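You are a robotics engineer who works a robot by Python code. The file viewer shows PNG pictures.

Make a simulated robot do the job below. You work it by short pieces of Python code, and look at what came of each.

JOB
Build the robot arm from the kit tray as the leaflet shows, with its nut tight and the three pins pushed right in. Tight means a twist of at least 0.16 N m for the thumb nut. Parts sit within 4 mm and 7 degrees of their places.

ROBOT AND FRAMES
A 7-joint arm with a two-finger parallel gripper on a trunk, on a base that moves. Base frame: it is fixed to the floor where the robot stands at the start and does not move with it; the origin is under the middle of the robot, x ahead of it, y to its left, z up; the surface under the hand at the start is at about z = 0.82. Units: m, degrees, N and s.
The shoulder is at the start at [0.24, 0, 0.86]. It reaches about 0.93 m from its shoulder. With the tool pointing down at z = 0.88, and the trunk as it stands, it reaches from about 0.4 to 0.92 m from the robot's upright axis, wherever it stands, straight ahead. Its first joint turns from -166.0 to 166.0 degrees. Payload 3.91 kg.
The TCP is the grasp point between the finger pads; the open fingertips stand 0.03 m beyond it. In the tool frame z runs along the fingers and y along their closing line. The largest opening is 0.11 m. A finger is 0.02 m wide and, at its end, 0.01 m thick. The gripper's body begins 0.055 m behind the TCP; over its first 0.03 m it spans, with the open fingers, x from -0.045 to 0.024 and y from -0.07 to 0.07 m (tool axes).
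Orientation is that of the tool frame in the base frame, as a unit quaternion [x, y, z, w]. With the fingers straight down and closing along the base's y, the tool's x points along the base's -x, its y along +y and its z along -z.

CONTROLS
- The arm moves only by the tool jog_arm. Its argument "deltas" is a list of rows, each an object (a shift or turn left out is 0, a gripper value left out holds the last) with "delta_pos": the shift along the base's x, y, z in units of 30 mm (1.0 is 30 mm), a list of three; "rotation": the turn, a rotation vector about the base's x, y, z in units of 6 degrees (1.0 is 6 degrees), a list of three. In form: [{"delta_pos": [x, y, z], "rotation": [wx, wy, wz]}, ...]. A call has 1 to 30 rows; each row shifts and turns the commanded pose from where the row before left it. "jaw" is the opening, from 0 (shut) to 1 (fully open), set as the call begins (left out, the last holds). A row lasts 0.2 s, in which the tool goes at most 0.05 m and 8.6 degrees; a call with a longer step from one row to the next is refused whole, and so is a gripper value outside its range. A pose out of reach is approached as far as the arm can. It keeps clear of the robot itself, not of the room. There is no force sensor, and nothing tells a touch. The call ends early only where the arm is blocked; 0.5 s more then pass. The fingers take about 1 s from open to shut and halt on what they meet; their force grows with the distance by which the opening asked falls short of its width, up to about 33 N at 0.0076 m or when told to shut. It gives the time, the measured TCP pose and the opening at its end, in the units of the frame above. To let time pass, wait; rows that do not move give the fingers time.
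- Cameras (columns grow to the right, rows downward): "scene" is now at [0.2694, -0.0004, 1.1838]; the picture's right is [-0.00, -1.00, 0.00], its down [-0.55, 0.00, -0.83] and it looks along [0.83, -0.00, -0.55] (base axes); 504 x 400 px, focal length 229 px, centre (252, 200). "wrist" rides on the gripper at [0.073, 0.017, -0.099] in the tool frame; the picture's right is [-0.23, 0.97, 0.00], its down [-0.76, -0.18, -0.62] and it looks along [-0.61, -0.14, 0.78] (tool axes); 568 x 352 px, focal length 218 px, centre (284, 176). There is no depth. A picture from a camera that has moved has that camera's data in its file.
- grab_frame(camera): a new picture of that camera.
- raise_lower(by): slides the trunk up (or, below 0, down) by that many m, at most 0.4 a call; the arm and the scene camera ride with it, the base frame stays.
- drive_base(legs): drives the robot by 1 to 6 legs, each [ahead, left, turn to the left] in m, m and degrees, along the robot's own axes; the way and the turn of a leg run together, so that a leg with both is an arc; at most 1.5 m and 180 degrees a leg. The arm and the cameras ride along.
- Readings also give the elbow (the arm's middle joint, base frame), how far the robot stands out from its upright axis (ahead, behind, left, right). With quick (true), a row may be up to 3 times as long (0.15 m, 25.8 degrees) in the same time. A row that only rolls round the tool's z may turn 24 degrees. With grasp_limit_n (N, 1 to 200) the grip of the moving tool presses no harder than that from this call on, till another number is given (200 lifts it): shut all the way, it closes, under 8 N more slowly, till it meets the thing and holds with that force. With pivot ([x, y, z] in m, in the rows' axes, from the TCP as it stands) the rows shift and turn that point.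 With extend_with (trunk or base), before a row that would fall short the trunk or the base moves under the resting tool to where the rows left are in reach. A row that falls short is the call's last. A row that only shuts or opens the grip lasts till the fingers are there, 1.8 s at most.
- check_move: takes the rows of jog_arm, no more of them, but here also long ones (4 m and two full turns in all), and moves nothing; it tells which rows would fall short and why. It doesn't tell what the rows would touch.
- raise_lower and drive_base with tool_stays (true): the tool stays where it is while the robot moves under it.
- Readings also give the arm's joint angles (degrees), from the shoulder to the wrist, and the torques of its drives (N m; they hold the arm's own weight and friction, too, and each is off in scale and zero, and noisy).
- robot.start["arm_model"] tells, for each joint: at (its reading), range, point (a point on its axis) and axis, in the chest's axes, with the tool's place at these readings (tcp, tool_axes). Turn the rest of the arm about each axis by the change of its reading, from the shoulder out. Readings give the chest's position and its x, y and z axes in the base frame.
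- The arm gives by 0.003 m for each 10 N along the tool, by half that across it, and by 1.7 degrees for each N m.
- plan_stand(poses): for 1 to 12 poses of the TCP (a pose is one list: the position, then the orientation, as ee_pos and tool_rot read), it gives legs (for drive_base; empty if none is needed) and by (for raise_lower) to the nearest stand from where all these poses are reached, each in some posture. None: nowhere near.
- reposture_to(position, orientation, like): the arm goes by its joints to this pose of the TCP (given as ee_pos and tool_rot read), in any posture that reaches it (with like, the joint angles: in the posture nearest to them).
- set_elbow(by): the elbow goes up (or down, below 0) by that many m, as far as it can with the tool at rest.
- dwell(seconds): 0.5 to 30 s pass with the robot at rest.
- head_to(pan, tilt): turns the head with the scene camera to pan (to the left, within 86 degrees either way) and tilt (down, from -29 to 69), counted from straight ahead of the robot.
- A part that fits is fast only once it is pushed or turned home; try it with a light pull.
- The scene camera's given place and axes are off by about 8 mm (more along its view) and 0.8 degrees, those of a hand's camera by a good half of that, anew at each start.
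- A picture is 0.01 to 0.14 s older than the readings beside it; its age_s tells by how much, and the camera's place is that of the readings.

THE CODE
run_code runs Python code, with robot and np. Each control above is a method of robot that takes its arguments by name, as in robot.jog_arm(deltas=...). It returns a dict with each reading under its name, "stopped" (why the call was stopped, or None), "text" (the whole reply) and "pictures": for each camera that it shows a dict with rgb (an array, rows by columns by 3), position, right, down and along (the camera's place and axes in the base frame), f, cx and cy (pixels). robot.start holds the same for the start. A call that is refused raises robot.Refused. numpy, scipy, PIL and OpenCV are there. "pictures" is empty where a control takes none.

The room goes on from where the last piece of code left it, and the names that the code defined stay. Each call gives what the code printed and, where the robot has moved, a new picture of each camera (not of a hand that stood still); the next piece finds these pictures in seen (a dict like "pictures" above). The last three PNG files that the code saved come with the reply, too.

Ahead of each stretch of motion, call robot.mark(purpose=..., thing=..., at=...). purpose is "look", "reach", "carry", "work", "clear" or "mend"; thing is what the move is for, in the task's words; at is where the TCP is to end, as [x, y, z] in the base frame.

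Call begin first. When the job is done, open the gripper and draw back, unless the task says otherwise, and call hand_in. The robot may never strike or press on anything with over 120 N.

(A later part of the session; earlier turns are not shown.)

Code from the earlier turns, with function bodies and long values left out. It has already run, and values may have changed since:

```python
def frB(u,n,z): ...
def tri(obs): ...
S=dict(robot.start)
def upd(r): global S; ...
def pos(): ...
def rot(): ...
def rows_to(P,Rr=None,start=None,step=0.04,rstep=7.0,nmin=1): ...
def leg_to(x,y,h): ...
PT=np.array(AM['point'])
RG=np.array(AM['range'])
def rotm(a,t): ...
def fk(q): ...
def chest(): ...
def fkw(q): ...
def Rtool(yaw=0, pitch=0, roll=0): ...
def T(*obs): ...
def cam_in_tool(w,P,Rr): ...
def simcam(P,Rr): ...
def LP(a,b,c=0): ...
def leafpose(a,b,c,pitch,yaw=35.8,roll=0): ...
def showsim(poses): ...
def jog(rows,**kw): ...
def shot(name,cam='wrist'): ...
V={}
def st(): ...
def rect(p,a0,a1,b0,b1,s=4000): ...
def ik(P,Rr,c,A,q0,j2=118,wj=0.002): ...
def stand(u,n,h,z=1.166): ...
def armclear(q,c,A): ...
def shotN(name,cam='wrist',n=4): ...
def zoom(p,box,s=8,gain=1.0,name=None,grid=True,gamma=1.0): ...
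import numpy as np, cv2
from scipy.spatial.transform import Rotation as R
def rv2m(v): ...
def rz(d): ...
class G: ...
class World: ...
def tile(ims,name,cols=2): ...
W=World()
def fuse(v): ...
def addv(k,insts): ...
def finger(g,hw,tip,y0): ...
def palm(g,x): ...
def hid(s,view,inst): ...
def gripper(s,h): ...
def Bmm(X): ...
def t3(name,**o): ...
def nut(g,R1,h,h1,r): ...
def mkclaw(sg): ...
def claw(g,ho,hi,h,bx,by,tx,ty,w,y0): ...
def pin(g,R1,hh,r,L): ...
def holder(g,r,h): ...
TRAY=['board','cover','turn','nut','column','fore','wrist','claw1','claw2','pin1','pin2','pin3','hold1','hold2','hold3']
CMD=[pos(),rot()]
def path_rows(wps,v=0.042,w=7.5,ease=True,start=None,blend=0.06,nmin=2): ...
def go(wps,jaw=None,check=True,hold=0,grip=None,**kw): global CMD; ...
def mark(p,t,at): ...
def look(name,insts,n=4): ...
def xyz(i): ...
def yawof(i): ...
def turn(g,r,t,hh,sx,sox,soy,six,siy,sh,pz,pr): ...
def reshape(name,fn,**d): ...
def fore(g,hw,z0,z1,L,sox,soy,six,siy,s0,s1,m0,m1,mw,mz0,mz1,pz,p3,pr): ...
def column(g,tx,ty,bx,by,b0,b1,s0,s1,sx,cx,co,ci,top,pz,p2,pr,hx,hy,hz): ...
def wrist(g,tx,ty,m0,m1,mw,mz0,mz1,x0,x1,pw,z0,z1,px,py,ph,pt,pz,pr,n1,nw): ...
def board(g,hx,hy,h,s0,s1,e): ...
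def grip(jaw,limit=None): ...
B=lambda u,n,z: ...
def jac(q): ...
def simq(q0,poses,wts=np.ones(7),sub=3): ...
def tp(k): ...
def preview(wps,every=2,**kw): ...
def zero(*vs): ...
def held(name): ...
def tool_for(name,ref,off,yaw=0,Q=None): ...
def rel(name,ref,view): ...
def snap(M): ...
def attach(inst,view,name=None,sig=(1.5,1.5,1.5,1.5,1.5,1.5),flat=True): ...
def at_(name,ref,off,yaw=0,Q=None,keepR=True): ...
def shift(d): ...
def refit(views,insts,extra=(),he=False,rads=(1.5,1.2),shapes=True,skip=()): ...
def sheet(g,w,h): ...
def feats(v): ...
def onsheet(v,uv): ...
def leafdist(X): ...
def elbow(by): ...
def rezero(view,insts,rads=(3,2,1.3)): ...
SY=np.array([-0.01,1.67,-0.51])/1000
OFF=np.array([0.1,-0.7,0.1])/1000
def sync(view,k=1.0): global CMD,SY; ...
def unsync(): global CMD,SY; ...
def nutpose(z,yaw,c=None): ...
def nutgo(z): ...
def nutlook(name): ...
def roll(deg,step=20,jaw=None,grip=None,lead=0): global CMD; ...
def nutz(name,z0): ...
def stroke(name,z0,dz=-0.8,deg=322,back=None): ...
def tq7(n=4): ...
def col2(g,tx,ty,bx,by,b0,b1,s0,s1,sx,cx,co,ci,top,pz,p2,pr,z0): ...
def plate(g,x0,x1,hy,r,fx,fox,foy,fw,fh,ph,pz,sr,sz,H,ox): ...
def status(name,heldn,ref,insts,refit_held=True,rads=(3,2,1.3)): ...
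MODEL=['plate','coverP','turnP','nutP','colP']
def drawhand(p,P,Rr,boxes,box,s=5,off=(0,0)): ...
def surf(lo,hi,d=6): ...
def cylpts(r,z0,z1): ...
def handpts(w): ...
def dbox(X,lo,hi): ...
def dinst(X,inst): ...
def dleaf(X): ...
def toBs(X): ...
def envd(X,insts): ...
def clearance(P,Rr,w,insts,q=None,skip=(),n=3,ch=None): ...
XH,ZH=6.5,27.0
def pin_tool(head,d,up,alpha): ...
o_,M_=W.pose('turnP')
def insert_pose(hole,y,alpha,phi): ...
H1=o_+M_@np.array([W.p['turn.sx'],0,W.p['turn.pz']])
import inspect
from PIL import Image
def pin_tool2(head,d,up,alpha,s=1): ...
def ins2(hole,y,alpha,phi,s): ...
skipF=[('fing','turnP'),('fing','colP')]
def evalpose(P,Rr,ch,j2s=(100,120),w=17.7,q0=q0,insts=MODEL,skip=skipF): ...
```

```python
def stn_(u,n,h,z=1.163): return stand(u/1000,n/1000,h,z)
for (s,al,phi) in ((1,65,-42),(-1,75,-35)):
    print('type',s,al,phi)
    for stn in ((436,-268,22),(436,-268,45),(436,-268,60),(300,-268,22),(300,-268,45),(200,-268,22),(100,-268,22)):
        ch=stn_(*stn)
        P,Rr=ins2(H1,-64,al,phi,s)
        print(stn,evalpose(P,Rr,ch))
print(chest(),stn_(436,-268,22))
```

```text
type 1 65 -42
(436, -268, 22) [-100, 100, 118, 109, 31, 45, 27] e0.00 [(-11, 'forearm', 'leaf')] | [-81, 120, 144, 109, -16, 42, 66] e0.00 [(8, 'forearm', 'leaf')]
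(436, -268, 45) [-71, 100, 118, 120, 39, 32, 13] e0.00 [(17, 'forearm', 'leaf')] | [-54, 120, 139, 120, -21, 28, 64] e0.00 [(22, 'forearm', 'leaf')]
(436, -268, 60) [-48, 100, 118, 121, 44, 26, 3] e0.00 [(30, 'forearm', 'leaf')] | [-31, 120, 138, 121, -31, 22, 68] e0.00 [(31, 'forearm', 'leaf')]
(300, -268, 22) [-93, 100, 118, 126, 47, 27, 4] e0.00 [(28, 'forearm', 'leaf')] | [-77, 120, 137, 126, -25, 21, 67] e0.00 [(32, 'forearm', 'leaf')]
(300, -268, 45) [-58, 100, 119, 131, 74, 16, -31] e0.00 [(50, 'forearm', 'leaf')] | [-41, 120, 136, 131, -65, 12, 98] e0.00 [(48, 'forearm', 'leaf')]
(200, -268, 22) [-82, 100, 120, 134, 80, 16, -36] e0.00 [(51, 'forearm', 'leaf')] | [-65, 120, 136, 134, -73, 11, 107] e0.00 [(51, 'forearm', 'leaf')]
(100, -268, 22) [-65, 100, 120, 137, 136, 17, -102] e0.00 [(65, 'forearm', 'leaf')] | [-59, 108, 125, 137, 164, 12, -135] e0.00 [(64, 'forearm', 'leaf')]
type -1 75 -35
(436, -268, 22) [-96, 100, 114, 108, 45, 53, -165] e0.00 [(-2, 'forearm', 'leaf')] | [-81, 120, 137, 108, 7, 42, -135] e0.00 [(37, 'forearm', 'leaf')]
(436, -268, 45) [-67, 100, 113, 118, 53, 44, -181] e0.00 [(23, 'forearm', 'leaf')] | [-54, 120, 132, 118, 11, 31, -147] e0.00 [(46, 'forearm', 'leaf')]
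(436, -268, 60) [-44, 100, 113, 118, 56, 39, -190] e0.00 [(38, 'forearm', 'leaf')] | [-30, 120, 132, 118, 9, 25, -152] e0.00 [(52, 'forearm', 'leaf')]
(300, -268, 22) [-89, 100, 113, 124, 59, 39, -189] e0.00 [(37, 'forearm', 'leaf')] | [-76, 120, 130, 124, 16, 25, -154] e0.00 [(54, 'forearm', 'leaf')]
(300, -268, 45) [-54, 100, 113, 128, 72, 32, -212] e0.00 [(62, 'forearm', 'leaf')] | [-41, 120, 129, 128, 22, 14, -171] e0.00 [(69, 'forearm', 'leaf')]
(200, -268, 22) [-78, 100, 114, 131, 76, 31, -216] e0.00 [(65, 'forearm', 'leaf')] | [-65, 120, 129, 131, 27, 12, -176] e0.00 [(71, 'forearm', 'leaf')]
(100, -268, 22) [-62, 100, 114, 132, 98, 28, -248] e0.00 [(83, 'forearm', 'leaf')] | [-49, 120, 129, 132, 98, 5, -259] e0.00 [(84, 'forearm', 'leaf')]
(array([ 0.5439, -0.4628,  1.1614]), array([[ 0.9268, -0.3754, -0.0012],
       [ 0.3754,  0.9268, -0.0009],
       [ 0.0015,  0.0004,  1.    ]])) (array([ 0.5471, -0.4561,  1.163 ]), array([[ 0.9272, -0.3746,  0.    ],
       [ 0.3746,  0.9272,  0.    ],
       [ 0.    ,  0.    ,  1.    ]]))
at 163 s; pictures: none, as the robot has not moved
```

```python
def headof(pin):
    o,M=W.pose(pin); return o,M
print(headof('pin1'),{k:round(float(v),2) for k,v in W.p.items() if k.startswith('pin.') or k.startswith('hold.')})
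def hd(h): return np.array([np.cos(np.radians(h)),np.sin(np.radians(h)),0])
DOWN=np.array([0,0,-1.])
def pick2(pin,h,alpha,s,dz=0,back=0):
    o=W.pose(pin)[0]+np.array([0,0,6.5+dz]); P,Rr=pin_tool2(o,DOWN,-hd(h),alpha,s)
    return P-Rr.apply([0,0,back/1000]),Rr
for s,al in ((-1,75),(1,63)):
  for h in (5,15,25,35,45):
    P,Rr=pick2('pin1',h,al,s)
    print(s,al,h,clearance(P,Rr,40,TRAY,skip=[('fing','pin1')],n=3))
    for j2 in (90,100,108):
        q,e=ik(P,Rr,*chest(),[-110,100,120,110,60,80,0 if s>0 else -120],j2=j2)
        print('    ',np.round(q),round(e,2),[c for c in clearance(P,Rr,40,TRAY,q=q,n=60) if c[1] in('upper','forearm','wrist')][:2])
```

```text
(array([1127.5151, -498.6388,  856.5969]), array([[1., 0., 0.],
       [0., 1., 0.],
       [0., 0., 1.]])) {'pin.R1': 8.84, 'pin.hh': 12.92, 'pin.r': 3.97, 'pin.L': 36.0}
-1 75 5 [(12, 'side', 'rim'), (21, 'fing', 'hold1'), (24, 'fing', 'pin2')]
     [   8.  109.  147.  130.  164.   96. -152.] 2.32 [(19, 'forearm', 'leaf'), (47, 'wrist', 'leaf')]
     [   8.  109.  147.  130.  164.   96. -152.] 2.32 [(19, 'forearm', 'leaf'), (47, 'wrist', 'leaf')]
     [   8.  109.  147.  130.  164.   96. -152.] 2.32 [(19, 'forearm', 'leaf'), (47, 'wrist', 'leaf')]
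-1 75 15 [(12, 'side', 'rim'), (21, 'fing', 'hold1'), (25, 'fing', 'rim')]
     [   6.  103.  144.  127.  164.  103. -151.] 0.0 [(10, 'forearm', 'leaf'), (49, 'wrist', 'rim')]
     [   6.  103.  144.  127.  164.  103. -151.] 0.0 [(10, 'forearm', 'leaf'), (49, 'wrist', 'rim')]
     [  10.  105.  147.  127.  161.  102. -155.] 0.0 [(22, 'forearm', 'leaf'), (49, 'wrist', 'rim')]
-1 75 25 [(20, 'side', 'rim'), (21, 'fing', 'hold1'), (24, 'fing', 'rim')]
     [  -0.   92.  132.  123.  164.  112. -140.] 0.0 [(-10, 'forearm', 'leaf'), (27, 'upper', 'leaf')]
     [   8.  100.  139.  123.  154.  108. -151.] 0.0 [(23, 'forearm', 'leaf'), (56, 'wrist', 'rim')]
     [  17.  106.  147.  123.  146.  103. -161.] 0.0 [(56, 'wrist', 'rim'), (57, 'forearm', 'rim')]
-1 75 35 [(21, 'fing', 'hold1'), (24, 'fing', 'rim'), (25, 'side', 'table')]
     [   7.   94.  132.  117.  149.  115. -148.] 0.0 [(21, 'forearm', 'leaf'), (37, 'upper', 'leaf')]
     [  13.  100.  138.  117.  142.  111. -155.] 0.0 [(49, 'forearm', 'leaf'), (57, 'wrist', 'rim')]
     [  22.  107.  147.  117.  132.  103. -164.] 0.0 [(57, 'wrist', 'rim'), (58, 'forearm', 'rim')]
-1 75 45 [(21, 'fing', 'hold1'), (24, 'fing', 'pin2'), (24, 'fing', 'rim')]
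     [  14.   97.  134.  111.  134.  115. -155.] 0.0 [(50, 'upper', 'leaf'), (54, 'forearm', 'leaf')]
     [  17.  100.  137.  111.  130.  112. -158.] 0.0 [(55, 'wrist', 'claw1'), (57, 'forearm', 'claw1')]
     [  26.  107.  147.  111.  120.  103. -165.] 0.0 [(55, 'wrist', 'claw1'), (57, 'forearm', 'claw1')]
1 63 5 [(4, 'cam', 'rim'), (11, 'cam', 'table'), (20, 'fing', 'hold1')]
     [ -22.   90.  125.  132.   -3.  -86. -117.] 0.0 [(-35, 'forearm', 'leaf'), (19, 'upper', 'leaf')]
     [ -14.  100.  132.  132.   -7.  -85. -129.] 0.0 [(-42, 'forearm', 'leaf'), (57, 'wrist', 'leaf')]
     [  -6.  108.  139.  132.  -11.  -83. -141.] 0.0 [(-17, 'forearm', 'leaf'), (57, 'wrist', 'leaf')]
1 63 15 [(-2, 'cam', 'rim'), (11, 'cam', 'table'), (20, 'fing', 'hold1')]
     [ -15.   90.  124.  130.  -11.  -97. -123.] 0.0 [(-31, 'forearm', 'leaf'), (20, 'upper', 'leaf')]
     [  -7.  100.  131.  130.  -18.  -93. -135.] 0.0 [(-19, 'forearm', 'leaf'), (62, 'upper', 'leaf')]
     [   1.  108.  138.  130.  -24.  -89. -146.] 0.0 [(14, 'forearm', 'leaf'), (91, 'wrist', 'leaf')]
1 63 25 [(1, 'cam', 'rim'), (11, 'cam', 'table'), (20, 'fing', 'hold1')]
     [  -9.   90.  123.  125.  -20. -104. -130.] 0.0 [(-22, 'forearm', 'leaf'), (20, 'upper', 'leaf')]
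     [  -2.  100.  130.  125.  -29.  -99. -141.] 0.0 [(8, 'forearm', 'leaf'), (63, 'upper', 'leaf')]
     [   6.  108.  137.  125.  -36.  -93. -151.] 0.0 [(42, 'forearm', 'leaf'), (98, 'upper', 'leaf')]
1 63 35 [(11, 'cam', 'table'), (20, 'fing', 'hold1'), (23, 'fing', 'rim')]
     [ -20.   47.  100.  120.   19. -115.  -87.] 0.0 [(-91, 'upper', 'leaf'), (-78, 'forearm', 'leaf')]
     [ -20.   47.  100.  120.   19. -115.  -87.] 0.0 [(-91, 'upper', 'leaf'), (-78, 'forearm', 'leaf')]
     [ -20.   47.  100.  120.   19. -115.  -87.] 0.0 [(-91, 'upper', 'leaf'), (-78, 'forearm', 'leaf')]
1 63 45 [(11, 'cam', 'table'), (20, 'fing', 'hold1'), (21, 'fing', 'pin2')]
     [ -12.   29.   82.  114.   38. -115.  -74.] 0.0 [(-71, 'upper', 'leaf'), (-70, 'forearm', 'leaf')]
     [ -12.   29.   82.  114.   38. -115.  -74.] 0.0 [(-71, 'upper', 'leaf'), (-70, 'forearm', 'leaf')]
     [ -12.   29.   82.  114.   38. -115.  -74.] 0.0 [(-71, 'upper', 'leaf'), (-70, 'forearm', 'leaf')]
at 163 s; pictures: none, as the robot has not moved
```

```python
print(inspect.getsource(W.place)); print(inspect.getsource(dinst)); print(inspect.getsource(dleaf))
print(W.inst['fore']['shape'],W.inst['wrist']['shape'])
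for s_ in (W.inst['fore']['shape'],W.inst['wrist']['shape'],W.inst['claw1']['shape']): print({k:round(float(v),1) for k,v in W.p.items() if k.startswith(s_+'.')})
W.place('foreX',W.inst['fore']['shape'],np.array([0,0,118.5]),0,parent='colP')
W.place('wristX',W.inst['wrist']['shape'],np.array([114.8,0,2.]),0,parent='foreX')
def armcl(P,Rr,w,insts,q,ch=None,n=2): return [c for c in clearance(P,Rr,w,insts,q=q,n=200,ch=ch) if c[1] in('upper','forearm','wrist')][:n]
for pin,s,al,ins in (('pin1',-1,75,MODEL),('pin2',-1,75,MODEL+['foreX']),('pin3',1,65,MODEL+['foreX','wristX'])):
  for h in (-85,-65,-50,-35,-20):
    P,Rr=pick2(pin,h,al,s)
    print(pin,s,al,h,clearance(P,Rr,32,TRAY+ins,skip=[('fing',pin),('fing','hold'+pin[-1])],n=3))
    for j2 in (95,105,115):
        q,e=ik(P,Rr,*chest(),[-60,100,120,110,0,-40,0 if s>0 else -120],j2=j2)
        print('    ',np.round(q),round(e,2),armcl(P,Rr,32,TRAY+ins,q))
```

```text
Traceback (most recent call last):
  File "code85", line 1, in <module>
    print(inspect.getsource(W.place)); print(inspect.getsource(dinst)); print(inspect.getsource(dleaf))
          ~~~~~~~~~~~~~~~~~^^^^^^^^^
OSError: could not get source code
at 163 s; pictures: none, as the robot has not moved
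```

```python
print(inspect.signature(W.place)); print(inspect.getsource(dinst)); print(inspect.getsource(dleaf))
print(W.inst['fore']['shape'],W.inst['wrist']['shape'])
for s_ in (W.inst['fore']['shape'],W.inst['wrist']['shape'],W.inst['claw1']['shape']): print({k:round(float(v),1) for k,v in W.p.items() if k.startswith(s_+'.')})
W.place('foreX',W.inst['fore']['shape'],np.array([0,0,118.5]),0,parent='colP')
W.place('wristX',W.inst['wrist']['shape'],np.array([114.8,0,2.]),0,parent='foreX')
def armcl(P,Rr,w,insts,q,ch=None,n=2): return [c for c in clearance(P,Rr,w,insts,q=q,n=200,ch=ch) if c[1] in('upper','forearm','wrist')][:n]
for pin,s,al,ins in (('pin1',-1,75,MODEL),('pin2',-1,75,MODEL+['foreX']),('pin3',1,65,MODEL+['foreX','wristX'])):
  for h in (-85,-65,-50,-35,-20):
    P,Rr=pick2(pin,h,al,s)
    print(pin,s,al,h,clearance(P,Rr,32,TRAY+ins,skip=[('fing',pin),('fing','hold'+pin[-1])],n=3))
    for j2 in (95,105,115):
        q,e=ik(P,Rr,*chest(),[-60,100,120,110,0,-40,0 if s>0 else -120],j2=j2)
        print('    ',np.round(q),round(e,2),armcl(P,Rr,32,TRAY+ins,q))
```

```text
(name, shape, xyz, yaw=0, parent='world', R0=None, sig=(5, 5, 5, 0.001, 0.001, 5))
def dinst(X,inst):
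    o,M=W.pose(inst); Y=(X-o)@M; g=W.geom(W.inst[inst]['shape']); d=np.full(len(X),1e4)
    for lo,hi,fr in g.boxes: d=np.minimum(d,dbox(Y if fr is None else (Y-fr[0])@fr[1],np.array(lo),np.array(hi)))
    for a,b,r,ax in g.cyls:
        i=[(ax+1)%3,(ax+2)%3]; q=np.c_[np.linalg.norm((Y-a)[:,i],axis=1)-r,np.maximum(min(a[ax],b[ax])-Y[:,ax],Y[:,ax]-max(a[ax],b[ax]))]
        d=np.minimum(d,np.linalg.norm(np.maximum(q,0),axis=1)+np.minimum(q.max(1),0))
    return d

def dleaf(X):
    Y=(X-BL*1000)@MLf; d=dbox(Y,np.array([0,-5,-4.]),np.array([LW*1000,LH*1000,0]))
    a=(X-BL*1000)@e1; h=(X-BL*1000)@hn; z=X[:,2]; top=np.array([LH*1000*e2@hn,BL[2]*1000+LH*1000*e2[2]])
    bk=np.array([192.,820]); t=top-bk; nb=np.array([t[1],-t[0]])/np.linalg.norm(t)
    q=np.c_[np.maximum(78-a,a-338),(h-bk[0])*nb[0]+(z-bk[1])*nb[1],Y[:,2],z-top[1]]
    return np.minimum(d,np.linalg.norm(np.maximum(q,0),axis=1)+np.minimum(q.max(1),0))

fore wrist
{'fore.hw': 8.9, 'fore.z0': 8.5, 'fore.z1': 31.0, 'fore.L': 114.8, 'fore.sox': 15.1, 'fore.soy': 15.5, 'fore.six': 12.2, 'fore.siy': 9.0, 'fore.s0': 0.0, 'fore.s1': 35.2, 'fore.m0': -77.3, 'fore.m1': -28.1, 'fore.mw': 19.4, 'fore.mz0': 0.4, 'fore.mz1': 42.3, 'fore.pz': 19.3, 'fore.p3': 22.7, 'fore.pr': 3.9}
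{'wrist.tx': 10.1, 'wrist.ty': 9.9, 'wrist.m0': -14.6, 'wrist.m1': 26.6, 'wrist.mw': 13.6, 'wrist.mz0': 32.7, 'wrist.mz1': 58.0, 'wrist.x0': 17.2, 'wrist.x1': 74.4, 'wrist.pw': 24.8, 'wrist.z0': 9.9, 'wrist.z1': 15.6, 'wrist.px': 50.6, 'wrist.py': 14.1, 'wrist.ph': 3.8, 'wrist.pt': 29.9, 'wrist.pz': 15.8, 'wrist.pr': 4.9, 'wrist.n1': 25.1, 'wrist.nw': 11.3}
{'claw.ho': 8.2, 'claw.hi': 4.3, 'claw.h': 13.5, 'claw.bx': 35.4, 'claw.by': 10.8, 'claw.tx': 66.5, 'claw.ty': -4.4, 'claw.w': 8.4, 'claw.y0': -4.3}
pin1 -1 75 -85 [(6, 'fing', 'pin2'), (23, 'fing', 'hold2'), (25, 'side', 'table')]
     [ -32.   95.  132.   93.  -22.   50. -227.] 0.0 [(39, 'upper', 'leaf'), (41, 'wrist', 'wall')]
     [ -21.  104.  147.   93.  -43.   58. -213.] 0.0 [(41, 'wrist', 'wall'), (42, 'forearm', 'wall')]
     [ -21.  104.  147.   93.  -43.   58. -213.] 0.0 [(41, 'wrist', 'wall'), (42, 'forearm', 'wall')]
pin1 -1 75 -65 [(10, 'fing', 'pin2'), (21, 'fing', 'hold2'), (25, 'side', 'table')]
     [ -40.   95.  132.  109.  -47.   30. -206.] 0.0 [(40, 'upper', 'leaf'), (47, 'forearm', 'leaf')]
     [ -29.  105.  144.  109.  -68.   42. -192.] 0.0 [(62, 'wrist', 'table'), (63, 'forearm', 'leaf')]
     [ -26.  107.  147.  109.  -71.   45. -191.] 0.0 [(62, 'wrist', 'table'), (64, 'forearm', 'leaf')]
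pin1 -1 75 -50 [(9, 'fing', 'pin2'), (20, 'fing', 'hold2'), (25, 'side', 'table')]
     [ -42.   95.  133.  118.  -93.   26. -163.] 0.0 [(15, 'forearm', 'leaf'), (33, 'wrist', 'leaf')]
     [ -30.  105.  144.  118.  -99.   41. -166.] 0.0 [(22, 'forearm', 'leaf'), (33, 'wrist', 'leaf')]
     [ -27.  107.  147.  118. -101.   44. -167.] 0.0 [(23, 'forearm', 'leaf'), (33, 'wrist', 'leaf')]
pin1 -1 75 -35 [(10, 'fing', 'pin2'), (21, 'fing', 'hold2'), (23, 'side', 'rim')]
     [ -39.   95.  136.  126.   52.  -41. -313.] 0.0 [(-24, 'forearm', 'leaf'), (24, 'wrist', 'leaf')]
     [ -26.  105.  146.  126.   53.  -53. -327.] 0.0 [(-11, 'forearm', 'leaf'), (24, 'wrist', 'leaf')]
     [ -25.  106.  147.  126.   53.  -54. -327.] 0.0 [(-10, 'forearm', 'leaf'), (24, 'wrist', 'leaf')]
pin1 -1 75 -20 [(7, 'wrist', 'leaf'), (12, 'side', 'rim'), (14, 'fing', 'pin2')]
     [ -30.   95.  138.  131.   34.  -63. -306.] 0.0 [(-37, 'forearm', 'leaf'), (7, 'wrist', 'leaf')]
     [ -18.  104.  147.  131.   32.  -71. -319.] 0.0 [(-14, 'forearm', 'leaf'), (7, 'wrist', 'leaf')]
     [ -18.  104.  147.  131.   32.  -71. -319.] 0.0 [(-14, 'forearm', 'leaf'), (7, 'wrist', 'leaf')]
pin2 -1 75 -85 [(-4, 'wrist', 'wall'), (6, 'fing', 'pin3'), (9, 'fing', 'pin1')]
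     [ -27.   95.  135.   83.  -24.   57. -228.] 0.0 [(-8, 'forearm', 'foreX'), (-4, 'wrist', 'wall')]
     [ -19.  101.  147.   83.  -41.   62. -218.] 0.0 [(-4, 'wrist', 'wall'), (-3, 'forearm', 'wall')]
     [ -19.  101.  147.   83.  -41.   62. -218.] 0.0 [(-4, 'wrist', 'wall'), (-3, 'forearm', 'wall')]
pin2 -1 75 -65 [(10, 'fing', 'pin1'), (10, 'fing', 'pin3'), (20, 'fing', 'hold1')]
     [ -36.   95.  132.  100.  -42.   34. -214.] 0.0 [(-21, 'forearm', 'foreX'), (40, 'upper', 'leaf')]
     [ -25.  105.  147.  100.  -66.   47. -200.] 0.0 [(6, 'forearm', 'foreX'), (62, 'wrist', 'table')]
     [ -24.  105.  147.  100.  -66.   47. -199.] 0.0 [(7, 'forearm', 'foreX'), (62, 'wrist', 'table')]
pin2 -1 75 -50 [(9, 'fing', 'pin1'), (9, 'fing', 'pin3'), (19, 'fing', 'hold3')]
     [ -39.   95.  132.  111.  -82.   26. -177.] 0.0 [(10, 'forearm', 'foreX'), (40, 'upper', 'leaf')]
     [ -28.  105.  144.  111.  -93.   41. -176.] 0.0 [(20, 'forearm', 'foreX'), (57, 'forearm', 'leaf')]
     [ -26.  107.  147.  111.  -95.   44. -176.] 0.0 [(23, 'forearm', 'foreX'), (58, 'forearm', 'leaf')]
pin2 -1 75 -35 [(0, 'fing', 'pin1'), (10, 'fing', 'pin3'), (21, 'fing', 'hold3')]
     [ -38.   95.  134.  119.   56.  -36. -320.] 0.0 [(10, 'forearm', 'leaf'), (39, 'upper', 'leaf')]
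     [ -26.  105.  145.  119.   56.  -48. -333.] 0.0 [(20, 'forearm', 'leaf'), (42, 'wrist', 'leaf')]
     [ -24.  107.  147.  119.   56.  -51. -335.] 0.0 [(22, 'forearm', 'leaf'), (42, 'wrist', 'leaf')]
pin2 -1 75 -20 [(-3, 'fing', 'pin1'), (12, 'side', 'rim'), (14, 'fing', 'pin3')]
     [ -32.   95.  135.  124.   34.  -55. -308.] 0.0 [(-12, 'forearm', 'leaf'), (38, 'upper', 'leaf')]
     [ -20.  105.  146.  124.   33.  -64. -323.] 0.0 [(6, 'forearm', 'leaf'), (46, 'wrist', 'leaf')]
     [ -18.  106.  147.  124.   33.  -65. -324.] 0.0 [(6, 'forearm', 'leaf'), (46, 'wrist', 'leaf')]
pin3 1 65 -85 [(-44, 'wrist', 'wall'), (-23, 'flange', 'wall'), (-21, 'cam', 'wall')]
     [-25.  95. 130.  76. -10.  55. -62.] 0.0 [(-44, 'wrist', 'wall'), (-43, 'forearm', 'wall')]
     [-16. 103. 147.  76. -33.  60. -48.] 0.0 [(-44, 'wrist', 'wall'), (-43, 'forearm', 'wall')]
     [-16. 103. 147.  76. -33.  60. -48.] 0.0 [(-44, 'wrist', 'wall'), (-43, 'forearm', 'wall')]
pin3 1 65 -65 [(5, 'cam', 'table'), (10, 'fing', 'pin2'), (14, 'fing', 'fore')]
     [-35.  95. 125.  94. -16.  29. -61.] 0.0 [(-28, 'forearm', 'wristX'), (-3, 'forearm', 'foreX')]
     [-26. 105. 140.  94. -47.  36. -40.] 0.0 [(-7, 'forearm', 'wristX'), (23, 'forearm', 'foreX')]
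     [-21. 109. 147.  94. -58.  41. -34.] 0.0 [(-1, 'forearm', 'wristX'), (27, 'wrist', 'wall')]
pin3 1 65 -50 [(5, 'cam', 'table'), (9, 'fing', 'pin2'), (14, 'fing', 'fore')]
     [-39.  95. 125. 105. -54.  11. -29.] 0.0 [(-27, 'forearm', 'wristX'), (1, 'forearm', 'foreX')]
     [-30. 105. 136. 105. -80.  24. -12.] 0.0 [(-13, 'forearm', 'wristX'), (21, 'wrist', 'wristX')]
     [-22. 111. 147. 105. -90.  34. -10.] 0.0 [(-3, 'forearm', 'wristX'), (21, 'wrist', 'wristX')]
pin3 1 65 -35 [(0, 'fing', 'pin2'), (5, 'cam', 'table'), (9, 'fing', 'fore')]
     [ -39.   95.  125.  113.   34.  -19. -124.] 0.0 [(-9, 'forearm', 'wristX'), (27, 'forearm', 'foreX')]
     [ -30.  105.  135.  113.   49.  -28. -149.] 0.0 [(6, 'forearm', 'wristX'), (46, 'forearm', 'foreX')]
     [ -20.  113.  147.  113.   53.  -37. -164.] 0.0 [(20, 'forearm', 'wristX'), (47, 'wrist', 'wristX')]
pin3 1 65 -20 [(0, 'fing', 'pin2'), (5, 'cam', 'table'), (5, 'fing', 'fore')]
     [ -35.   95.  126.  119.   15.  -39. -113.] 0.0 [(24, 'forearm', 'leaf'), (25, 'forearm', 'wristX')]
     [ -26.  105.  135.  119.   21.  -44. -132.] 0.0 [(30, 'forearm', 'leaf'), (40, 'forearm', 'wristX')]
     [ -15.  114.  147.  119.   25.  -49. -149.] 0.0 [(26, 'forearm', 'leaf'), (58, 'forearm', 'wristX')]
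at 163 s; pictures: none, as the robot has not moved
```

```python
for pin,s,al,ins in (('pin1',-1,75,MODEL),('pin2',-1,75,MODEL+['foreX']),('pin3',1,64,MODEL+['foreX','wristX'])):
  print(pin)
  for stn in ((436,-268,22),(436,-268,5),(436,-268,-10),(480,-380,22),(480,-380,5)):
    ch=stn_(*stn)
    for h in (-5,10,25,40):
        P,Rr=pick2(pin,h,al,s); o=''
        for j2 in (95,104):
            q,e=ik(P,Rr,*ch,[-10,100,130,120,130,90,30 if s>0 else -150],j2=j2)
            c=armcl(P,Rr,32,ins,q,ch=ch,n=1)[0]
            o+=f' {np.round(q).astype(int).tolist()} e{e:.1f} {c[0]} {c[1][:4]}/{c[2][:5]} |'
        print(stn,h,o)
```

```text
pin1
(436, -268, 22) -5  [8, 112, 147, 132, 164, 90, -149] e4.9 16 wris/leaf | [8, 112, 147, 132, 164, 90, -149] e4.9 16 wris/leaf |
(436, -268, 22) 10  [9, 106, 147, 129, 164, 100, -153] e0.8 15 fore/leaf | [9, 106, 147, 129, 164, 100, -153] e0.8 15 fore/leaf |
(436, -268, 22) 25  [4, 95, 135, 122, 160, 112, -145] e0.0 3 fore/leaf | [14, 104, 144, 122, 148, 105, -158] e0.0 47 fore/leaf |
(436, -268, 22) 40  [12, 96, 134, 114, 140, 115, -153] e0.0 44 fore/leaf | [21, 104, 143, 114, 129, 107, -162] e0.0 58 wris/rim |
(436, -268, 5) -5  [-17, 115, 147, 136, 164, 87, -148] e7.2 16 wris/leaf | [-17, 115, 147, 136, 164, 87, -148] e7.2 16 wris/leaf |
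(436, -268, 5) 10  [-17, 108, 147, 134, 164, 99, -152] e3.1 41 fore/leaf | [-17, 108, 147, 134, 164, 99, -152] e3.1 41 fore/leaf |
(436, -268, 5) 25  [-20, 100, 142, 129, 164, 109, -150] e0.0 21 fore/leaf | [-14, 104, 147, 129, 158, 107, -157] e0.0 49 fore/leaf |
(436, -268, 5) 40  [-15, 97, 137, 122, 147, 115, -154] e0.0 52 fore/leaf | [-7, 104, 144, 122, 138, 109, -163] e0.0 58 wris/rim |
(436, -268, -10) -5  [-41, 118, 147, 136, 164, 80, -144] e9.2 16 wris/leaf | [-41, 118, 147, 136, 164, 80, -144] e9.2 16 wris/leaf |
(436, -268, -10) 10  [-40, 112, 147, 134, 164, 92, -150] e5.2 50 wris/rim | [-40, 112, 147, 134, 164, 92, -150] e5.2 50 wris/rim |
(436, -268, -10) 25  [-39, 106, 147, 131, 164, 102, -154] e1.0 51 fore/leaf | [-39, 106, 147, 131, 164, 102, -154] e1.0 51 fore/leaf |
(436, -268, -10) 40  [-44, 95, 136, 125, 160, 114, -146] e0.0 19 fore/leaf | [-33, 104, 145, 125, 148, 107, -160] e0.0 58 wris/rim |
(480, -380, 22) -5  [-3, 116, 147, 121, 164, 70, -143] e7.1 16 wris/leaf | [-3, 116, 147, 121, 164, 70, -143] e7.1 16 wris/leaf |
(480, -380, 22) 10  [-1, 111, 147, 119, 164, 82, -148] e3.1 49 fore/leaf | [-1, 111, 147, 119, 164, 82, -148] e3.1 49 fore/leaf |
(480, -380, 22) 25  [-4, 102, 140, 115, 164, 93, -144] e0.0 25 fore/leaf | [-1, 104, 143, 115, 162, 92, -147] e0.0 35 fore/leaf |
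(480, -380, 22) 40  [-3, 95, 132, 107, 154, 104, -140] e0.0 16 fore/leaf | [7, 104, 143, 107, 142, 97, -152] e0.0 58 wris/rim |
(480, -380, 5) -5  [-28, 119, 147, 123, 164, 64, -140] e9.0 16 wris/leaf | [-28, 119, 147, 123, 164, 64, -140] e9.0 16 wris/leaf |
(480, -380, 5) 10  [-26, 113, 147, 122, 164, 78, -146] e5.1 50 wris/rim | [-26, 113, 147, 122, 164, 78, -146] e5.1 50 wris/rim |
(480, -380, 5) 25  [-24, 108, 147, 119, 164, 89, -150] e1.0 56 wris/rim | [-24, 108, 147, 119, 164, 89, -150] e1.0 56 wris/rim |
(480, -380, 5) 40  [-31, 95, 132, 113, 162, 102, -138] e0.0 23 fore/leaf | [-21, 104, 143, 113, 152, 97, -151] e0.0 58 wris/rim |
pin2
(436, -268, 22) -5  [5, 114, 147, 127, 164, 82, -147] e5.4 21 fore/leaf | [5, 114, 147, 127, 164, 82, -147] e5.4 21 fore/leaf |
(436, -268, 22) 10  [6, 108, 147, 124, 164, 92, -151] e1.3 17 fore/leaf | [6, 108, 147, 124, 164, 92, -151] e1.3 17 fore/leaf |
(436, -268, 22) 25  [-1, 95, 133, 118, 163, 105, -140] e0.0 2 fore/leaf | [10, 104, 143, 118, 152, 100, -153] e0.0 36 fore/leaf |
(436, -268, 22) 40  [7, 95, 132, 109, 146, 111, -147] e0.0 33 fore/leaf | [17, 104, 143, 109, 133, 102, -157] e0.0 62 wris/table |
(436, -268, 5) -5  [-20, 116, 147, 130, 164, 79, -145] e7.6 38 wris/leaf | [-20, 116, 147, 130, 164, 79, -145] e7.6 38 wris/leaf |
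(436, -268, 5) 10  [-19, 110, 147, 128, 164, 90, -150] e3.5 41 fore/leaf | [-19, 110, 147, 128, 164, 90, -150] e3.5 41 fore/leaf |
(436, -268, 5) 25  [-21, 103, 143, 124, 164, 101, -149] e0.0 28 fore/leaf | [-19, 104, 145, 124, 162, 100, -152] e0.0 35 fore/leaf |
(436, -268, 5) 40  [-21, 95, 133, 117, 154, 111, -145] e0.0 31 fore/leaf | [-11, 104, 143, 117, 142, 104, -157] e0.0 62 wris/table |
(436, -268, -10) -5  [-43, 119, 147, 130, 164, 71, -142] e9.3 38 wris/leaf | [-43, 119, 147, 130, 164, 71, -142] e9.3 38 wris/leaf |
(436, -268, -10) 10  [-41, 113, 147, 128, 164, 84, -148] e5.3 50 wris/rim | [-41, 113, 147, 128, 164, 84, -148] e5.3 50 wris/rim |
(436, -268, -10) 25  [-40, 107, 147, 125, 164, 95, -152] e1.2 51 fore/leaf | [-40, 107, 147, 125, 164, 95, -152] e1.2 51 fore/leaf |
(436, -268, -10) 40  [-47, 95, 134, 120, 163, 107, -141] e0.0 12 fore/leaf | [-36, 104, 144, 120, 151, 102, -154] e0.0 62 wris/table |
(480, -380, 22) -5  [-4, 115, 147, 114, 164, 62, -140] e7.3 36 fore/leaf | [-4, 115, 147, 114, 164, 62, -140] e7.3 36 fore/leaf |
(480, -380, 22) 10  [-2, 111, 147, 112, 164, 74, -146] e3.3 34 fore/leaf | [-2, 111, 147, 112, 164, 74, -146] e3.3 34 fore/leaf |
(480, -380, 22) 25  [-4, 103, 142, 109, 164, 86, -144] e0.0 17 fore/leaf | [-3, 104, 143, 109, 163, 85, -145] e0.0 23 fore/leaf |
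(480, -380, 22) 40  [-4, 95, 132, 101, 155, 97, -137] e0.0 9 fore/leaf | [7, 104, 145, 101, 143, 90, -149] e0.0 62 wris/table |
(480, -380, 5) -5  [-88, 31, 96, 113, 164, 33, -16] e0.0 -47 fore/leaf | [-88, 31, 96, 113, 164, 33, -16] e0.0 -47 fore/leaf |
(480, -380, 5) 10  [-27, 113, 147, 115, 164, 70, -144] e5.2 50 wris/rim | [-27, 113, 147, 115, 164, 70, -144] e5.2 50 wris/rim |
(480, -380, 5) 25  [-25, 108, 147, 112, 164, 82, -148] e1.1 56 fore/leaf | [-25, 108, 147, 112, 164, 82, -148] e1.1 56 fore/leaf |
(480, -380, 5) 40  [-32, 95, 132, 107, 163, 95, -135] e0.0 16 fore/leaf | [-22, 104, 143, 107, 152, 90, -148] e0.0 62 wris/table |
pin3
(436, -268, 22) -5  [0, 118, 147, 121, 164, 60, 38] e3.5 29 fore/leaf | [0, 118, 147, 121, 164, 60, 38] e3.5 29 fore/leaf |
(436, -268, 22) 10  [-2, 111, 143, 120, 164, 73, 36] e0.0 18 fore/leaf | [-2, 111, 143, 120, 164, 73, 36] e0.0 18 fore/leaf |
(436, -268, 22) 25  [-10, 95, 125, 115, 159, 91, 52] e0.0 13 fore/leaf | [-2, 104, 133, 115, 151, 86, 41] e0.0 30 fore/leaf |
(436, -268, 22) 40  [-1, 95, 124, 107, 145, 99, 45] e0.0 34 fore/leaf | [6, 104, 134, 107, 135, 92, 36] e0.0 61 fore/leaf |
(436, -268, 5) -5  [-150, 1, 147, 124, 164, 60, 194] e0.6 -63 fore/table | [-150, 1, 147, 124, 164, 60, 194] e0.6 -63 fore/table |
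(436, -268, 5) 10  [-24, 116, 147, 124, 164, 69, 33] e1.7 43 fore/leaf | [-24, 116, 147, 124, 164, 69, 33] e1.7 43 fore/leaf |
(436, -268, 5) 25  [-37, 97, 128, 121, 164, 87, 51] e0.0 3 fore/leaf | [-31, 104, 134, 121, 160, 84, 43] e0.0 23 fore/leaf |
(436, -268, 5) 40  [-30, 95, 125, 114, 152, 98, 46] e0.0 25 fore/leaf | [-22, 104, 133, 114, 143, 92, 37] e0.0 59 fore/leaf |
(436, -268, -10) -5  [-101, 48, 102, 121, 164, 45, 145] e0.0 -55 fore/leaf | [-101, 48, 102, 121, 164, 45, 145] e0.0 -55 fore/leaf |
(436, -268, -10) 10  [-45, 118, 147, 122, 164, 63, 37] e3.2 57 fore/leaf | [-45, 118, 147, 122, 164, 63, 37] e3.2 57 fore/leaf |
(436, -268, -10) 25  [-51, 108, 138, 121, 164, 77, 40] e0.0 29 fore/leaf | [-51, 108, 138, 121, 164, 77, 40] e0.0 29 fore/leaf |
(436, -268, -10) 40  [-54, 95, 125, 115, 157, 93, 50] e0.0 5 fore/leaf | [-47, 104, 133, 115, 150, 88, 40] e0.0 49 fore/leaf |
(480, -380, 22) -5  [-40, 28, 68, 106, 164, 51, 167] e0.1 -46 fore/leaf | [-40, 28, 68, 106, 164, 51, 167] e0.1 -46 fore/leaf |
(480, -380, 22) 10  [-6, 113, 147, 106, 164, 55, 38] e1.2 18 fore/leaf | [-6, 113, 147, 106, 164, 55, 38] e1.2 18 fore/leaf |
(480, -380, 22) 25  [-17, 95, 124, 102, 162, 74, 59] e0.0 -29 fore/leaf | [-10, 104, 135, 102, 156, 70, 48] e0.0 7 fore/leaf |
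(480, -380, 22) 40  [-9, 95, 125, 95, 149, 85, 54] e0.0 -2 fore/leaf | [-1, 104, 137, 95, 140, 78, 44] e0.0 46 fore/leaf |
(480, -380, 5) -5  [-71, 65, 101, 106, 164, 36, 126] e0.0 -44 fore/leaf | [-71, 65, 101, 106, 164, 36, 126] e0.0 -44 fore/leaf |
(480, -380, 5) 10  [-61, 80, 108, 107, 164, 52, 98] e2.5 -45 fore/leaf | [-61, 80, 108, 107, 164, 52, 98] e2.5 -45 fore/leaf |
(480, -380, 5) 25  [-40, 101, 131, 106, 164, 67, 53] e0.0 3 fore/leaf | [-37, 104, 134, 106, 163, 66, 49] e0.0 14 fore/leaf |
(480, -380, 5) 40  [-36, 95, 124, 100, 155, 82, 56] e0.0 6 fore/leaf | [-29, 104, 135, 100, 147, 76, 45] e0.0 50 fore/leaf |
at 163 s; pictures: none, as the robot has not moved
```

```python
for (s,al,phi) in ((-1,74,-32),(-1,74,-42),(1,64,-38)):
    print('type',s,al,phi,[clearance(*ins2(H1,y,al,phi,s),17.7,MODEL,skip=skipF+[('fing','plate')],n=3) for y in (-62,-22)])
    for stn in ((436,-268,45),(436,-268,60),(436,-268,75),(436,-268,90),(380,-268,55),(330,-268,45),(300,-268,45),(250,-268,35)):
        ch=stn_(*stn); o=''
        for y,j2 in ((-62,95),(-62,105),(-22,95),(-22,105)):
            P,Rr=ins2(H1,y,al,phi,s)
            q,e=ik(P,Rr,*ch,[-50,100,115,120,60,35,160 if s<0 else 0],j2=j2)
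            c=armcl(P,Rr,18,MODEL,q,ch=ch,n=1)[0]
            o+=f' {np.round(q).astype(int).tolist() if (y,j2)==(-62,95) else np.round(q[4:]).astype(int).tolist()} {c[0]}{c[1][:1]} |'
        print(stn,o)
```

```text
type -1 74 -32 [[(25, 'cam', 'leaf'), (36, 'fing', 'table'), (36, 'side', 'colP')], [(10, 'fing', 'nutP'), (13, 'body', 'colP'), (17, 'side', 'colP')]]
(436, -268, 45)  [-69, 95, 109, 120, 64, 47, 171] 14f | [52, 38, 179] 24f | [62, 47, 171] 29f | [48, 38, 180] 44f |
(436, -268, 60)  [-46, 95, 109, 120, 69, 43, 161] 29f | [56, 34, 169] 36f | [65, 43, 162] 46f | [51, 34, 171] 56f |
(436, -268, 75)  [-20, 95, 109, 115, 70, 41, 154] 38f | [56, 31, 163] 43f | [66, 42, 157] 55f | [50, 32, 167] 62f |
(436, -268, 90)  [5, 95, 109, 106, 67, 41, 154] 39f | [51, 31, 163] 42f | [62, 42, 158] 54f | [43, 33, 169] 60f |
(380, -268, 55)  [-48, 95, 109, 124, 75, 41, 151] 42f | [64, 31, 158] 47f | [71, 41, 153] 61f | [58, 31, 161] 69f |
(330, -268, 45)  [-59, 95, 109, 128, 79, 40, 147] 46f | [69, 29, 152] 51f | [75, 40, 149] 68f | [63, 30, 155] 75f |
(300, -268, 45)  [-55, 95, 110, 129, 84, 38, 139] 54f | [75, 28, 143] 58f | [79, 38, 142] 78f | [69, 28, 147] 84f |
(250, -268, 35)  [-65, 95, 110, 131, 87, 38, 135] 58f | [80, 27, 138] 61f | [82, 38, 138] 82f | [73, 27, 142] 88f |
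type -1 74 -42 [[(32, 'cam', 'leaf'), (34, 'fing', 'table'), (40, 'body', 'coverP')], [(11, 'fing', 'nutP'), (13, 'body', 'colP'), (23, 'body', 'coverP')]]
(436, -268, 45)  [-69, 95, 112, 114, 47, 47, 185] 30f | [31, 40, 198] 34f | [44, 47, 185] 39f | [27, 40, 199] 49f |
(436, -268, 60)  [-46, 95, 112, 115, 50, 41, 177] 46f | [32, 34, 191] 49f | [46, 42, 178] 58f | [27, 35, 193] 64f |
(436, -268, 75)  [-21, 95, 112, 111, 50, 38, 172] 55f | [30, 30, 187] 56f | [46, 39, 174] 68f | [24, 32, 190] 71f |
(436, -268, 90)  [4, 95, 112, 102, 47, 37, 171] 56f | [23, 30, 188] 55f | [41, 39, 175] 67f | [17, 33, 192] 68f |
(380, -268, 55)  [-49, 95, 113, 120, 55, 37, 169] 59f | [37, 29, 183] 60f | [52, 37, 171] 74f | [32, 30, 186] 78f |
(330, -268, 45)  [-60, 95, 113, 124, 59, 35, 165] 63f | [41, 26, 179] 65f | [55, 35, 167] 81f | [36, 27, 182] 85f |
(300, -268, 45)  [-57, 95, 113, 126, 64, 32, 158] 71f | [46, 23, 172] 73f | [59, 33, 161] 91f | [39, 24, 176] 94f |
(250, -268, 35)  [-67, 95, 114, 128, 67, 31, 154] 75f | [50, 21, 168] 76f | [63, 31, 157] 95f | [43, 22, 172] 98f |
type 1 64 -38 [[(33, 'fing', 'table'), (46, 'cam', 'colP'), (50, 'fing', 'nutP')], [(15, 'fing', 'nutP'), (27, 'body', 'colP'), (30, 'body', 'coverP')]]
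(436, -268, 45)  [-74, 95, 113, 122, 57, 35, -1] 7f | [38, 26, 14] 8f | [55, 34, -1] 18f | [34, 26, 15] 24f |
(436, -268, 60)  [-50, 95, 113, 123, 65, 29, -14] 21f | [45, 20, 1] 21f | [62, 29, -13] 34f | [39, 21, 4] 38f |
(436, -268, 75)  [-25, 95, 113, 119, 70, 26, -25] 28f | [49, 16, -9] 27f | [65, 27, -21] 44f | [41, 18, -3] 45f |
(436, -268, 90)  [0, 95, 113, 111, 68, 25, -27] 30f | [44, 16, -9] 28f | [61, 26, -21] 44f | [33, 18, -1] 44f |
(380, -268, 55)  [-53, 95, 114, 128, 77, 26, -28] 30f | [60, 16, -16] 30f | [72, 26, -26] 47f | [52, 16, -11] 50f |
(330, -268, 45)  [-64, 95, 115, 131, 83, 25, -34] 33f | [71, 14, -26] 34f | [79, 25, -32] 53f | [62, 15, -21] 55f |
(300, -268, 45)  [-60, 95, 115, 133, 93, 24, -47] 40f | [89, 13, -47] 40f | [88, 24, -44] 61f | [78, 13, -39] 63f |
(250, -268, 35)  [-70, 95, 116, 135, 99, 24, -52] 42f | [100, 13, -58] 42f | [93, 23, -50] 65f | [88, 12, -50] 67f |
at 163 s; pictures: none, as the robot has not moved
```

```python
def pathcheck(wps,w,insts,every=2,j2lo=95,skip=(),ch=None,q0=None,**kw):
    rows,poses=path_rows(wps,**kw); ch=ch or chest()
    q=np.array(S['joint angles'] if q0 is None else q0,float); Q=simq(q,poses) if q0 is None else None; ql=q.copy()
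    for i in range(len(rows)):
        P,Rr=poses[i+1]; ql,e=ik(P,Rr,*ch,ql,j2=j2lo)
        if i%every and i<len(rows)-1: continue
        c=clearance(P,Rr,w,insts,q=ql,skip=skip,n=2,ch=ch)
        a='' if Q is None else f"{np.round(Q[i]).astype(int).tolist()} {armcl(P,Rr,w,insts,Q[i],n=1)[0][0]}"
        print(i,np.round(Bmm(P*1000)).astype(int).tolist(),a,'| low',np.round(ql).astype(int).tolist(),round(e,1),c)
    return rows
AL=74;HP=43
Pp,Rp=pick2('pin1',HP,AL,-1)
print(np.round(Bmm(Pp*1000),1),(Rp*Rtool(HP+180,-AL).inv()).magnitude(),CMD)
start=(CMD[0]+np.array([0,0,.007]),CMD[1])
hov=Pp+np.array([0,0,.04])-Rp.apply([0,0,.04])
wps=[(start[0]+[0,0,.085],CMD[1]),(B(600,415,1080),Rtool(-115,-8)),(B(735,395,1000),Rtool(-137,-42)),(hov,Rp)]
rows=pathcheck(wps,46,MODEL+TRAY,start=start,skip=[('fing','colP')])
print(robot.check_move(deltas=rows[:30])['text'])
```

```text
[735.8 356.4 876.8] 2.3876248941963676e-16 [array([ 0.9699, -0.0693,  1.0057]), Rotation.from_matrix(array([[-0.271 ,  0.9626,  0.0013],
                            [ 0.9626,  0.271 , -0.0031],
                            [-0.0033,  0.0004, -1.    ]]))]
0 [273, 419, 1035] [-78, 102, 87, 105, 78, 89, -111] 78 | low [-78, 95, 82, 105, 83, 96, -112] 0.0 [(66, 'body', 'wall'), (73, 'cam', 'wall')]
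2 [293, 419, 1093] [-77, 106, 82, 104, 73, 93, -110] 79 | low [-74, 95, 74, 104, 81, 104, -113] 0.0 [(66, 'body', 'wall'), (70, 'cam', 'wall')]
4 [369, 418, 1092] [-70, 107, 81, 110, 73, 92, -112] 84 | low [-68, 95, 73, 109, 82, 104, -115] 0.0 [(58, 'cam', 'wall'), (67, 'body', 'wall')]
6 [449, 417, 1088] [-61, 108, 82, 112, 74, 91, -114] 90 | low [-58, 95, 73, 112, 83, 105, -117] 0.0 [(49, 'cam', 'wall'), (70, 'body', 'wall')]
8 [529, 416, 1084] [-50, 109, 84, 112, 76, 91, -115] 97 | low [-47, 95, 74, 112, 85, 105, -117] 0.0 [(42, 'cam', 'wall'), (66, 'upper', 'leaf')]
10 [601, 413, 1074] [-39, 110, 87, 112, 80, 90, -115] 115 | low [-37, 95, 76, 111, 90, 105, -116] 0.0 [(45, 'cam', 'wall'), (63, 'upper', 'leaf')]
12 [653, 407, 1048] [-30, 112, 92, 115, 90, 88, -120] 126 | low [-29, 95, 81, 115, 101, 105, -118] 0.0 [(60, 'upper', 'leaf'), (67, 'cam', 'wall')]
14 [701, 400, 1020] [-19, 113, 100, 117, 102, 88, -125] 124 | low [-20, 95, 89, 117, 114, 106, -119] 0.0 [(56, 'upper', 'leaf'), (81, 'forearm', 'leaf')]
16 [734, 383, 990] [-7, 113, 110, 118, 114, 93, -134] 106 | low [-12, 95, 98, 118, 127, 109, -124] 0.0 [(52, 'upper', 'leaf'), (54, 'forearm', 'leaf')]
18 [742, 352, 958] [4, 109, 120, 121, 123, 105, -147] 90 | low [-2, 98, 111, 121, 133, 115, -138] 0.0 [(45, 'forearm', 'leaf'), (59, 'upper', 'leaf')]
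20 [747, 324, 932] [15, 106, 130, 119, 125, 114, -157] 91 | low [14, 105, 129, 119, 126, 115, -156] 0.0 [(50, 'fing', 'pin1'), (77, 'fing', 'hold1')]
21 [748, 320, 928] [18, 106, 132, 118, 124, 114, -159] 99 | low [17, 106, 132, 118, 125, 115, -159] 0.0 [(50, 'fing', 'pin1'), (75, 'fing', 'hold1')]
every row is in reach
at 163 s; pictures: scene, wrist
```

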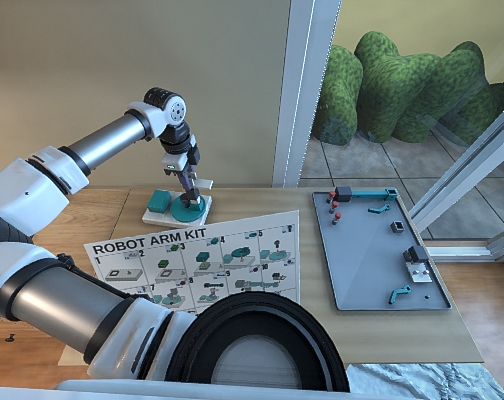

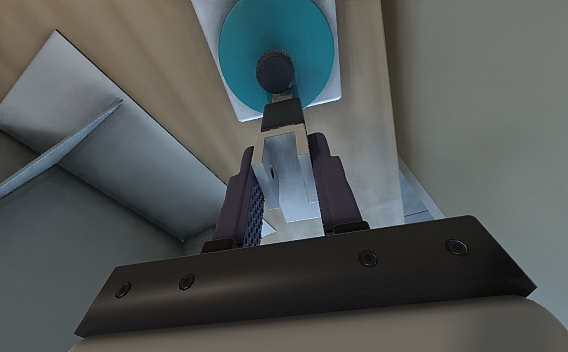

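```python
AL=72;HP=38
Pp,Rp=pick2('pin1',HP,AL,-1)
for dz in (0,30):
    for j2 in (95,104): 
        q,e=ik(Pp+[0,0,dz/1000],Rp,*chest(),[15,100,138,117,140,110,-155],j2=j2); print(dz,np.round(q),armcl(Pp+[0,0,dz/1000],Rp,44,TRAY,q))
mark('clear','column',CMD[0]+np.array([0,0,.09]))
go([shift((0,0,7))],jaw=0.42,hold=1,nmin=1)
hov=Pp+np.array([0,0,.03])-Rp.apply([0,0,.03])
wps=[(CMD[0]+[0,0,.085],CMD[1]),(B(600,402,1080),Rtool(-115,-8)),(B(728,395,990),Rtool(-140,-42)),(hov,Rtool(HP+180,-64))]
print(S['width'],S['joint torques'])
if S['width']>0.042:
    unsync(); mark('reach','pin 1',Pp)
    go(wps)
    look('p1a',['pin1','hold1','pin2','hold2','pin3','hold3','fore'])
```

```text
0 [   7.   95.  130.  116.  145.  114. -148.] [(26, 'forearm', 'leaf'), (40, 'upper', 'leaf')]
0 [  16.  104.  140.  116.  133.  105. -159.] [(70, 'wrist', 'rim'), (71, 'forearm', 'leaf')]
30 [   5.   97.  127.  119.  143.  115. -146.] [(31, 'forearm', 'leaf'), (53, 'upper', 'leaf')]
30 [  10.  104.  133.  119.  136.  109. -153.] [(61, 'forearm', 'leaf'), (83, 'upper', 'leaf')]
rows 2 err mm [-0.2 -1.3  0.1] deg [ 0.11 -0.02  0.05] B [ 273.8  418.  1012.8] w 0.0464 q [-78.4, 100.3, 89.4, 106.2, 79.9, 87.7, -111.2] clear [0.165, 0.14, 0.218]
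0.0464 [-0.38, 15.42, -9.79, -0.08, 0.21, 0.07, 0.04]
rows 20 err mm [-1.5 -0.4  0.1] deg [ 0.12 -0.31 -0.16] B [739.8 327.  917. ] w 0.0464 q [7.1, 103.2, 125.2, 123.1, 132.0, 109.5, -150.4] clear [0.125, 0.105, 0.213]
at 168 s; pictures: scene, wrist
```

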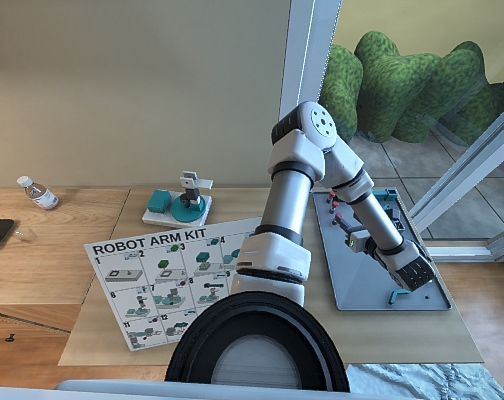

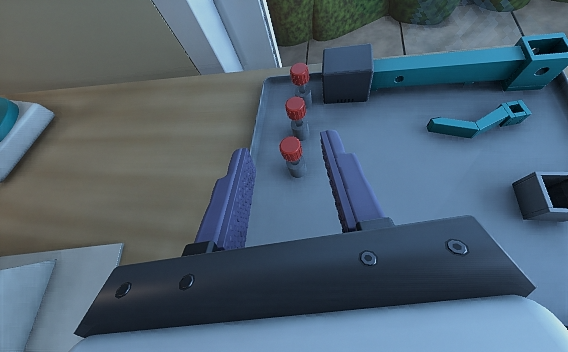

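```python
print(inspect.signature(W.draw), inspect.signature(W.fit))
PINS=['pin1','hold1','pin2','hold2','pin3','hold3']
rezero('p1a',PINS+['fore'])
for i in PINS: print(i,np.round(W.pose(i)[0],2))
print({k:round(float(v),2) for k,v in W.p.items() if k.startswith(W.inst['hold1']['shape']+'.')})
print(list(W.views.keys()))
im=zoom(V['p1a'],(250,55,370,190),s=8,name='z.png')
```

```text
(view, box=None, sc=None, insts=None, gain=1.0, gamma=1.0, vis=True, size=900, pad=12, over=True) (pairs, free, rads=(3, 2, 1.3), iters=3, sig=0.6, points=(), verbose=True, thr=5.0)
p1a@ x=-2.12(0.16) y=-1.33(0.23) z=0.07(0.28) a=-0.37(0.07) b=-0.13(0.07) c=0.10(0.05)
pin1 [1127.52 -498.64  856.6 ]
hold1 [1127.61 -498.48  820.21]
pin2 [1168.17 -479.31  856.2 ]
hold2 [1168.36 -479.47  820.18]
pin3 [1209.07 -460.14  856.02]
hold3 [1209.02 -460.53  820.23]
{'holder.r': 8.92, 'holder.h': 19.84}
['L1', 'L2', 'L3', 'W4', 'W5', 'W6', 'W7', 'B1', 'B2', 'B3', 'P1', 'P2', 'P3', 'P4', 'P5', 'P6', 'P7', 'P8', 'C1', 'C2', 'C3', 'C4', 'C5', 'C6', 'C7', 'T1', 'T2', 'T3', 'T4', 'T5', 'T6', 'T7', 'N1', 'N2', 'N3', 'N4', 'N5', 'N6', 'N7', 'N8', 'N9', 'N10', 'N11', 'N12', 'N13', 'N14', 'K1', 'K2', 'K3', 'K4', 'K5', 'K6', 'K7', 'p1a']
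at 168 s; pictures: z.png
```

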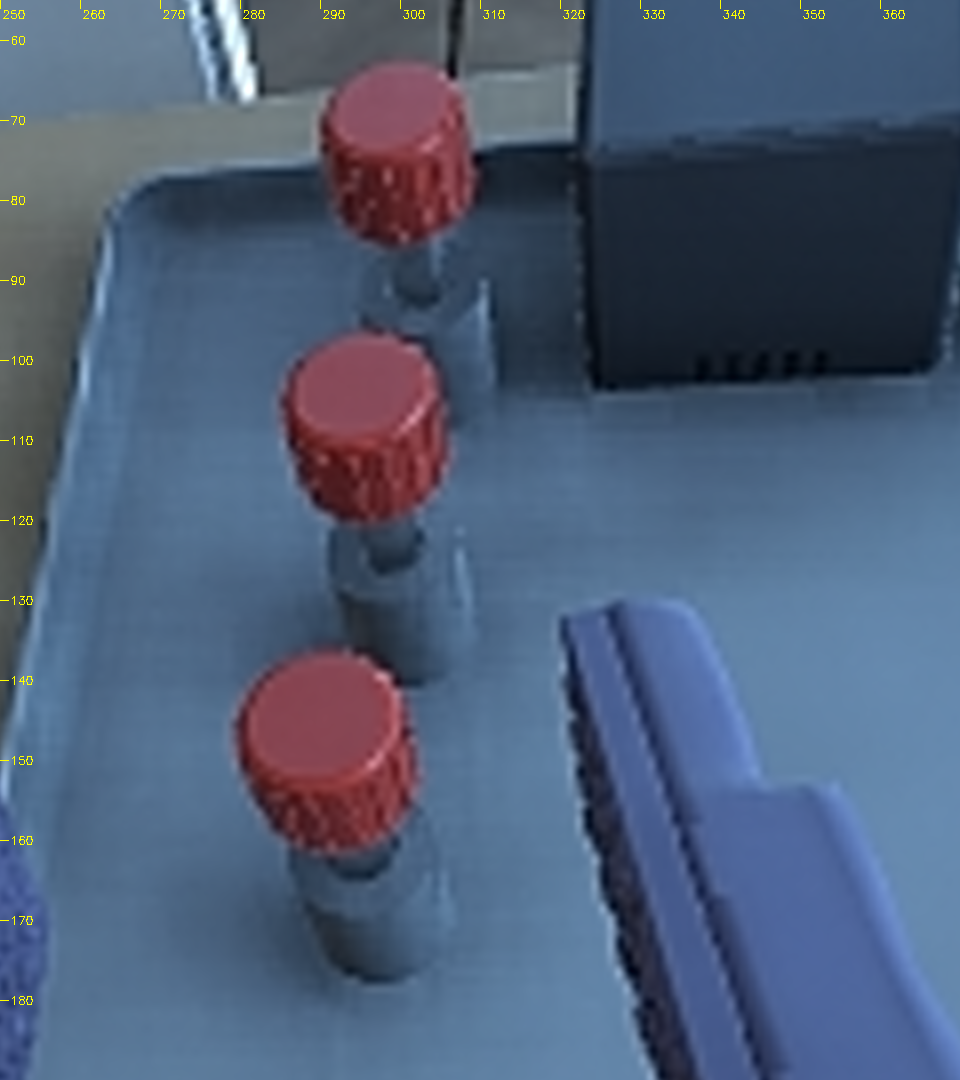

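```python
im=W.draw('p1a',box=(240,30,568,200)); Image.fromarray(im).save('z.png')
sync('p1a',0.6)
Pp,Rp=pick2('pin1',HP,AL,-1)
go([(Pp,Rp)],v=0.02,w=4)
look('p1b',PINS+['fore']); rezero('p1b',PINS+['fore'])
def inhand(inst,view):
    t,M=W.tool(view); o,Q=W.pose(inst,view); return np.round(M.T@(o+Q@np.array([0,0,6.5])-t),2),np.round(M.T@Q[:,2],3)
print(inhand('pin1','p1b'))
im=W.draw('p1b',box=(220,60,400,260)); Image.fromarray(im).save('z2.png')
```

```text
offset [-2.62 -2.73  0.44] [-0.23 -0.49 -0.07]
rows 5 err mm [1.5 2.9 0.1] deg [0.15 0.4  0.16] B [731.6 358.9 877.7] w 0.0464 q [10.5, 99.1, 134.3, 116.2, 139.1, 110.1, -152.9] clear [0.107, 0.091, 0.213]
p1b@ x=0.06(0.19) y=-0.65(0.20) z=0.25(0.28) a=0.02(0.08) b=-0.05(0.08) c=-0.09(0.07)
(array([-8.35,  0.42, 24.47]), array([ 0.95 , -0.006, -0.312]))
at 170 s; pictures: scene, wrist, z.png, z2.png
```

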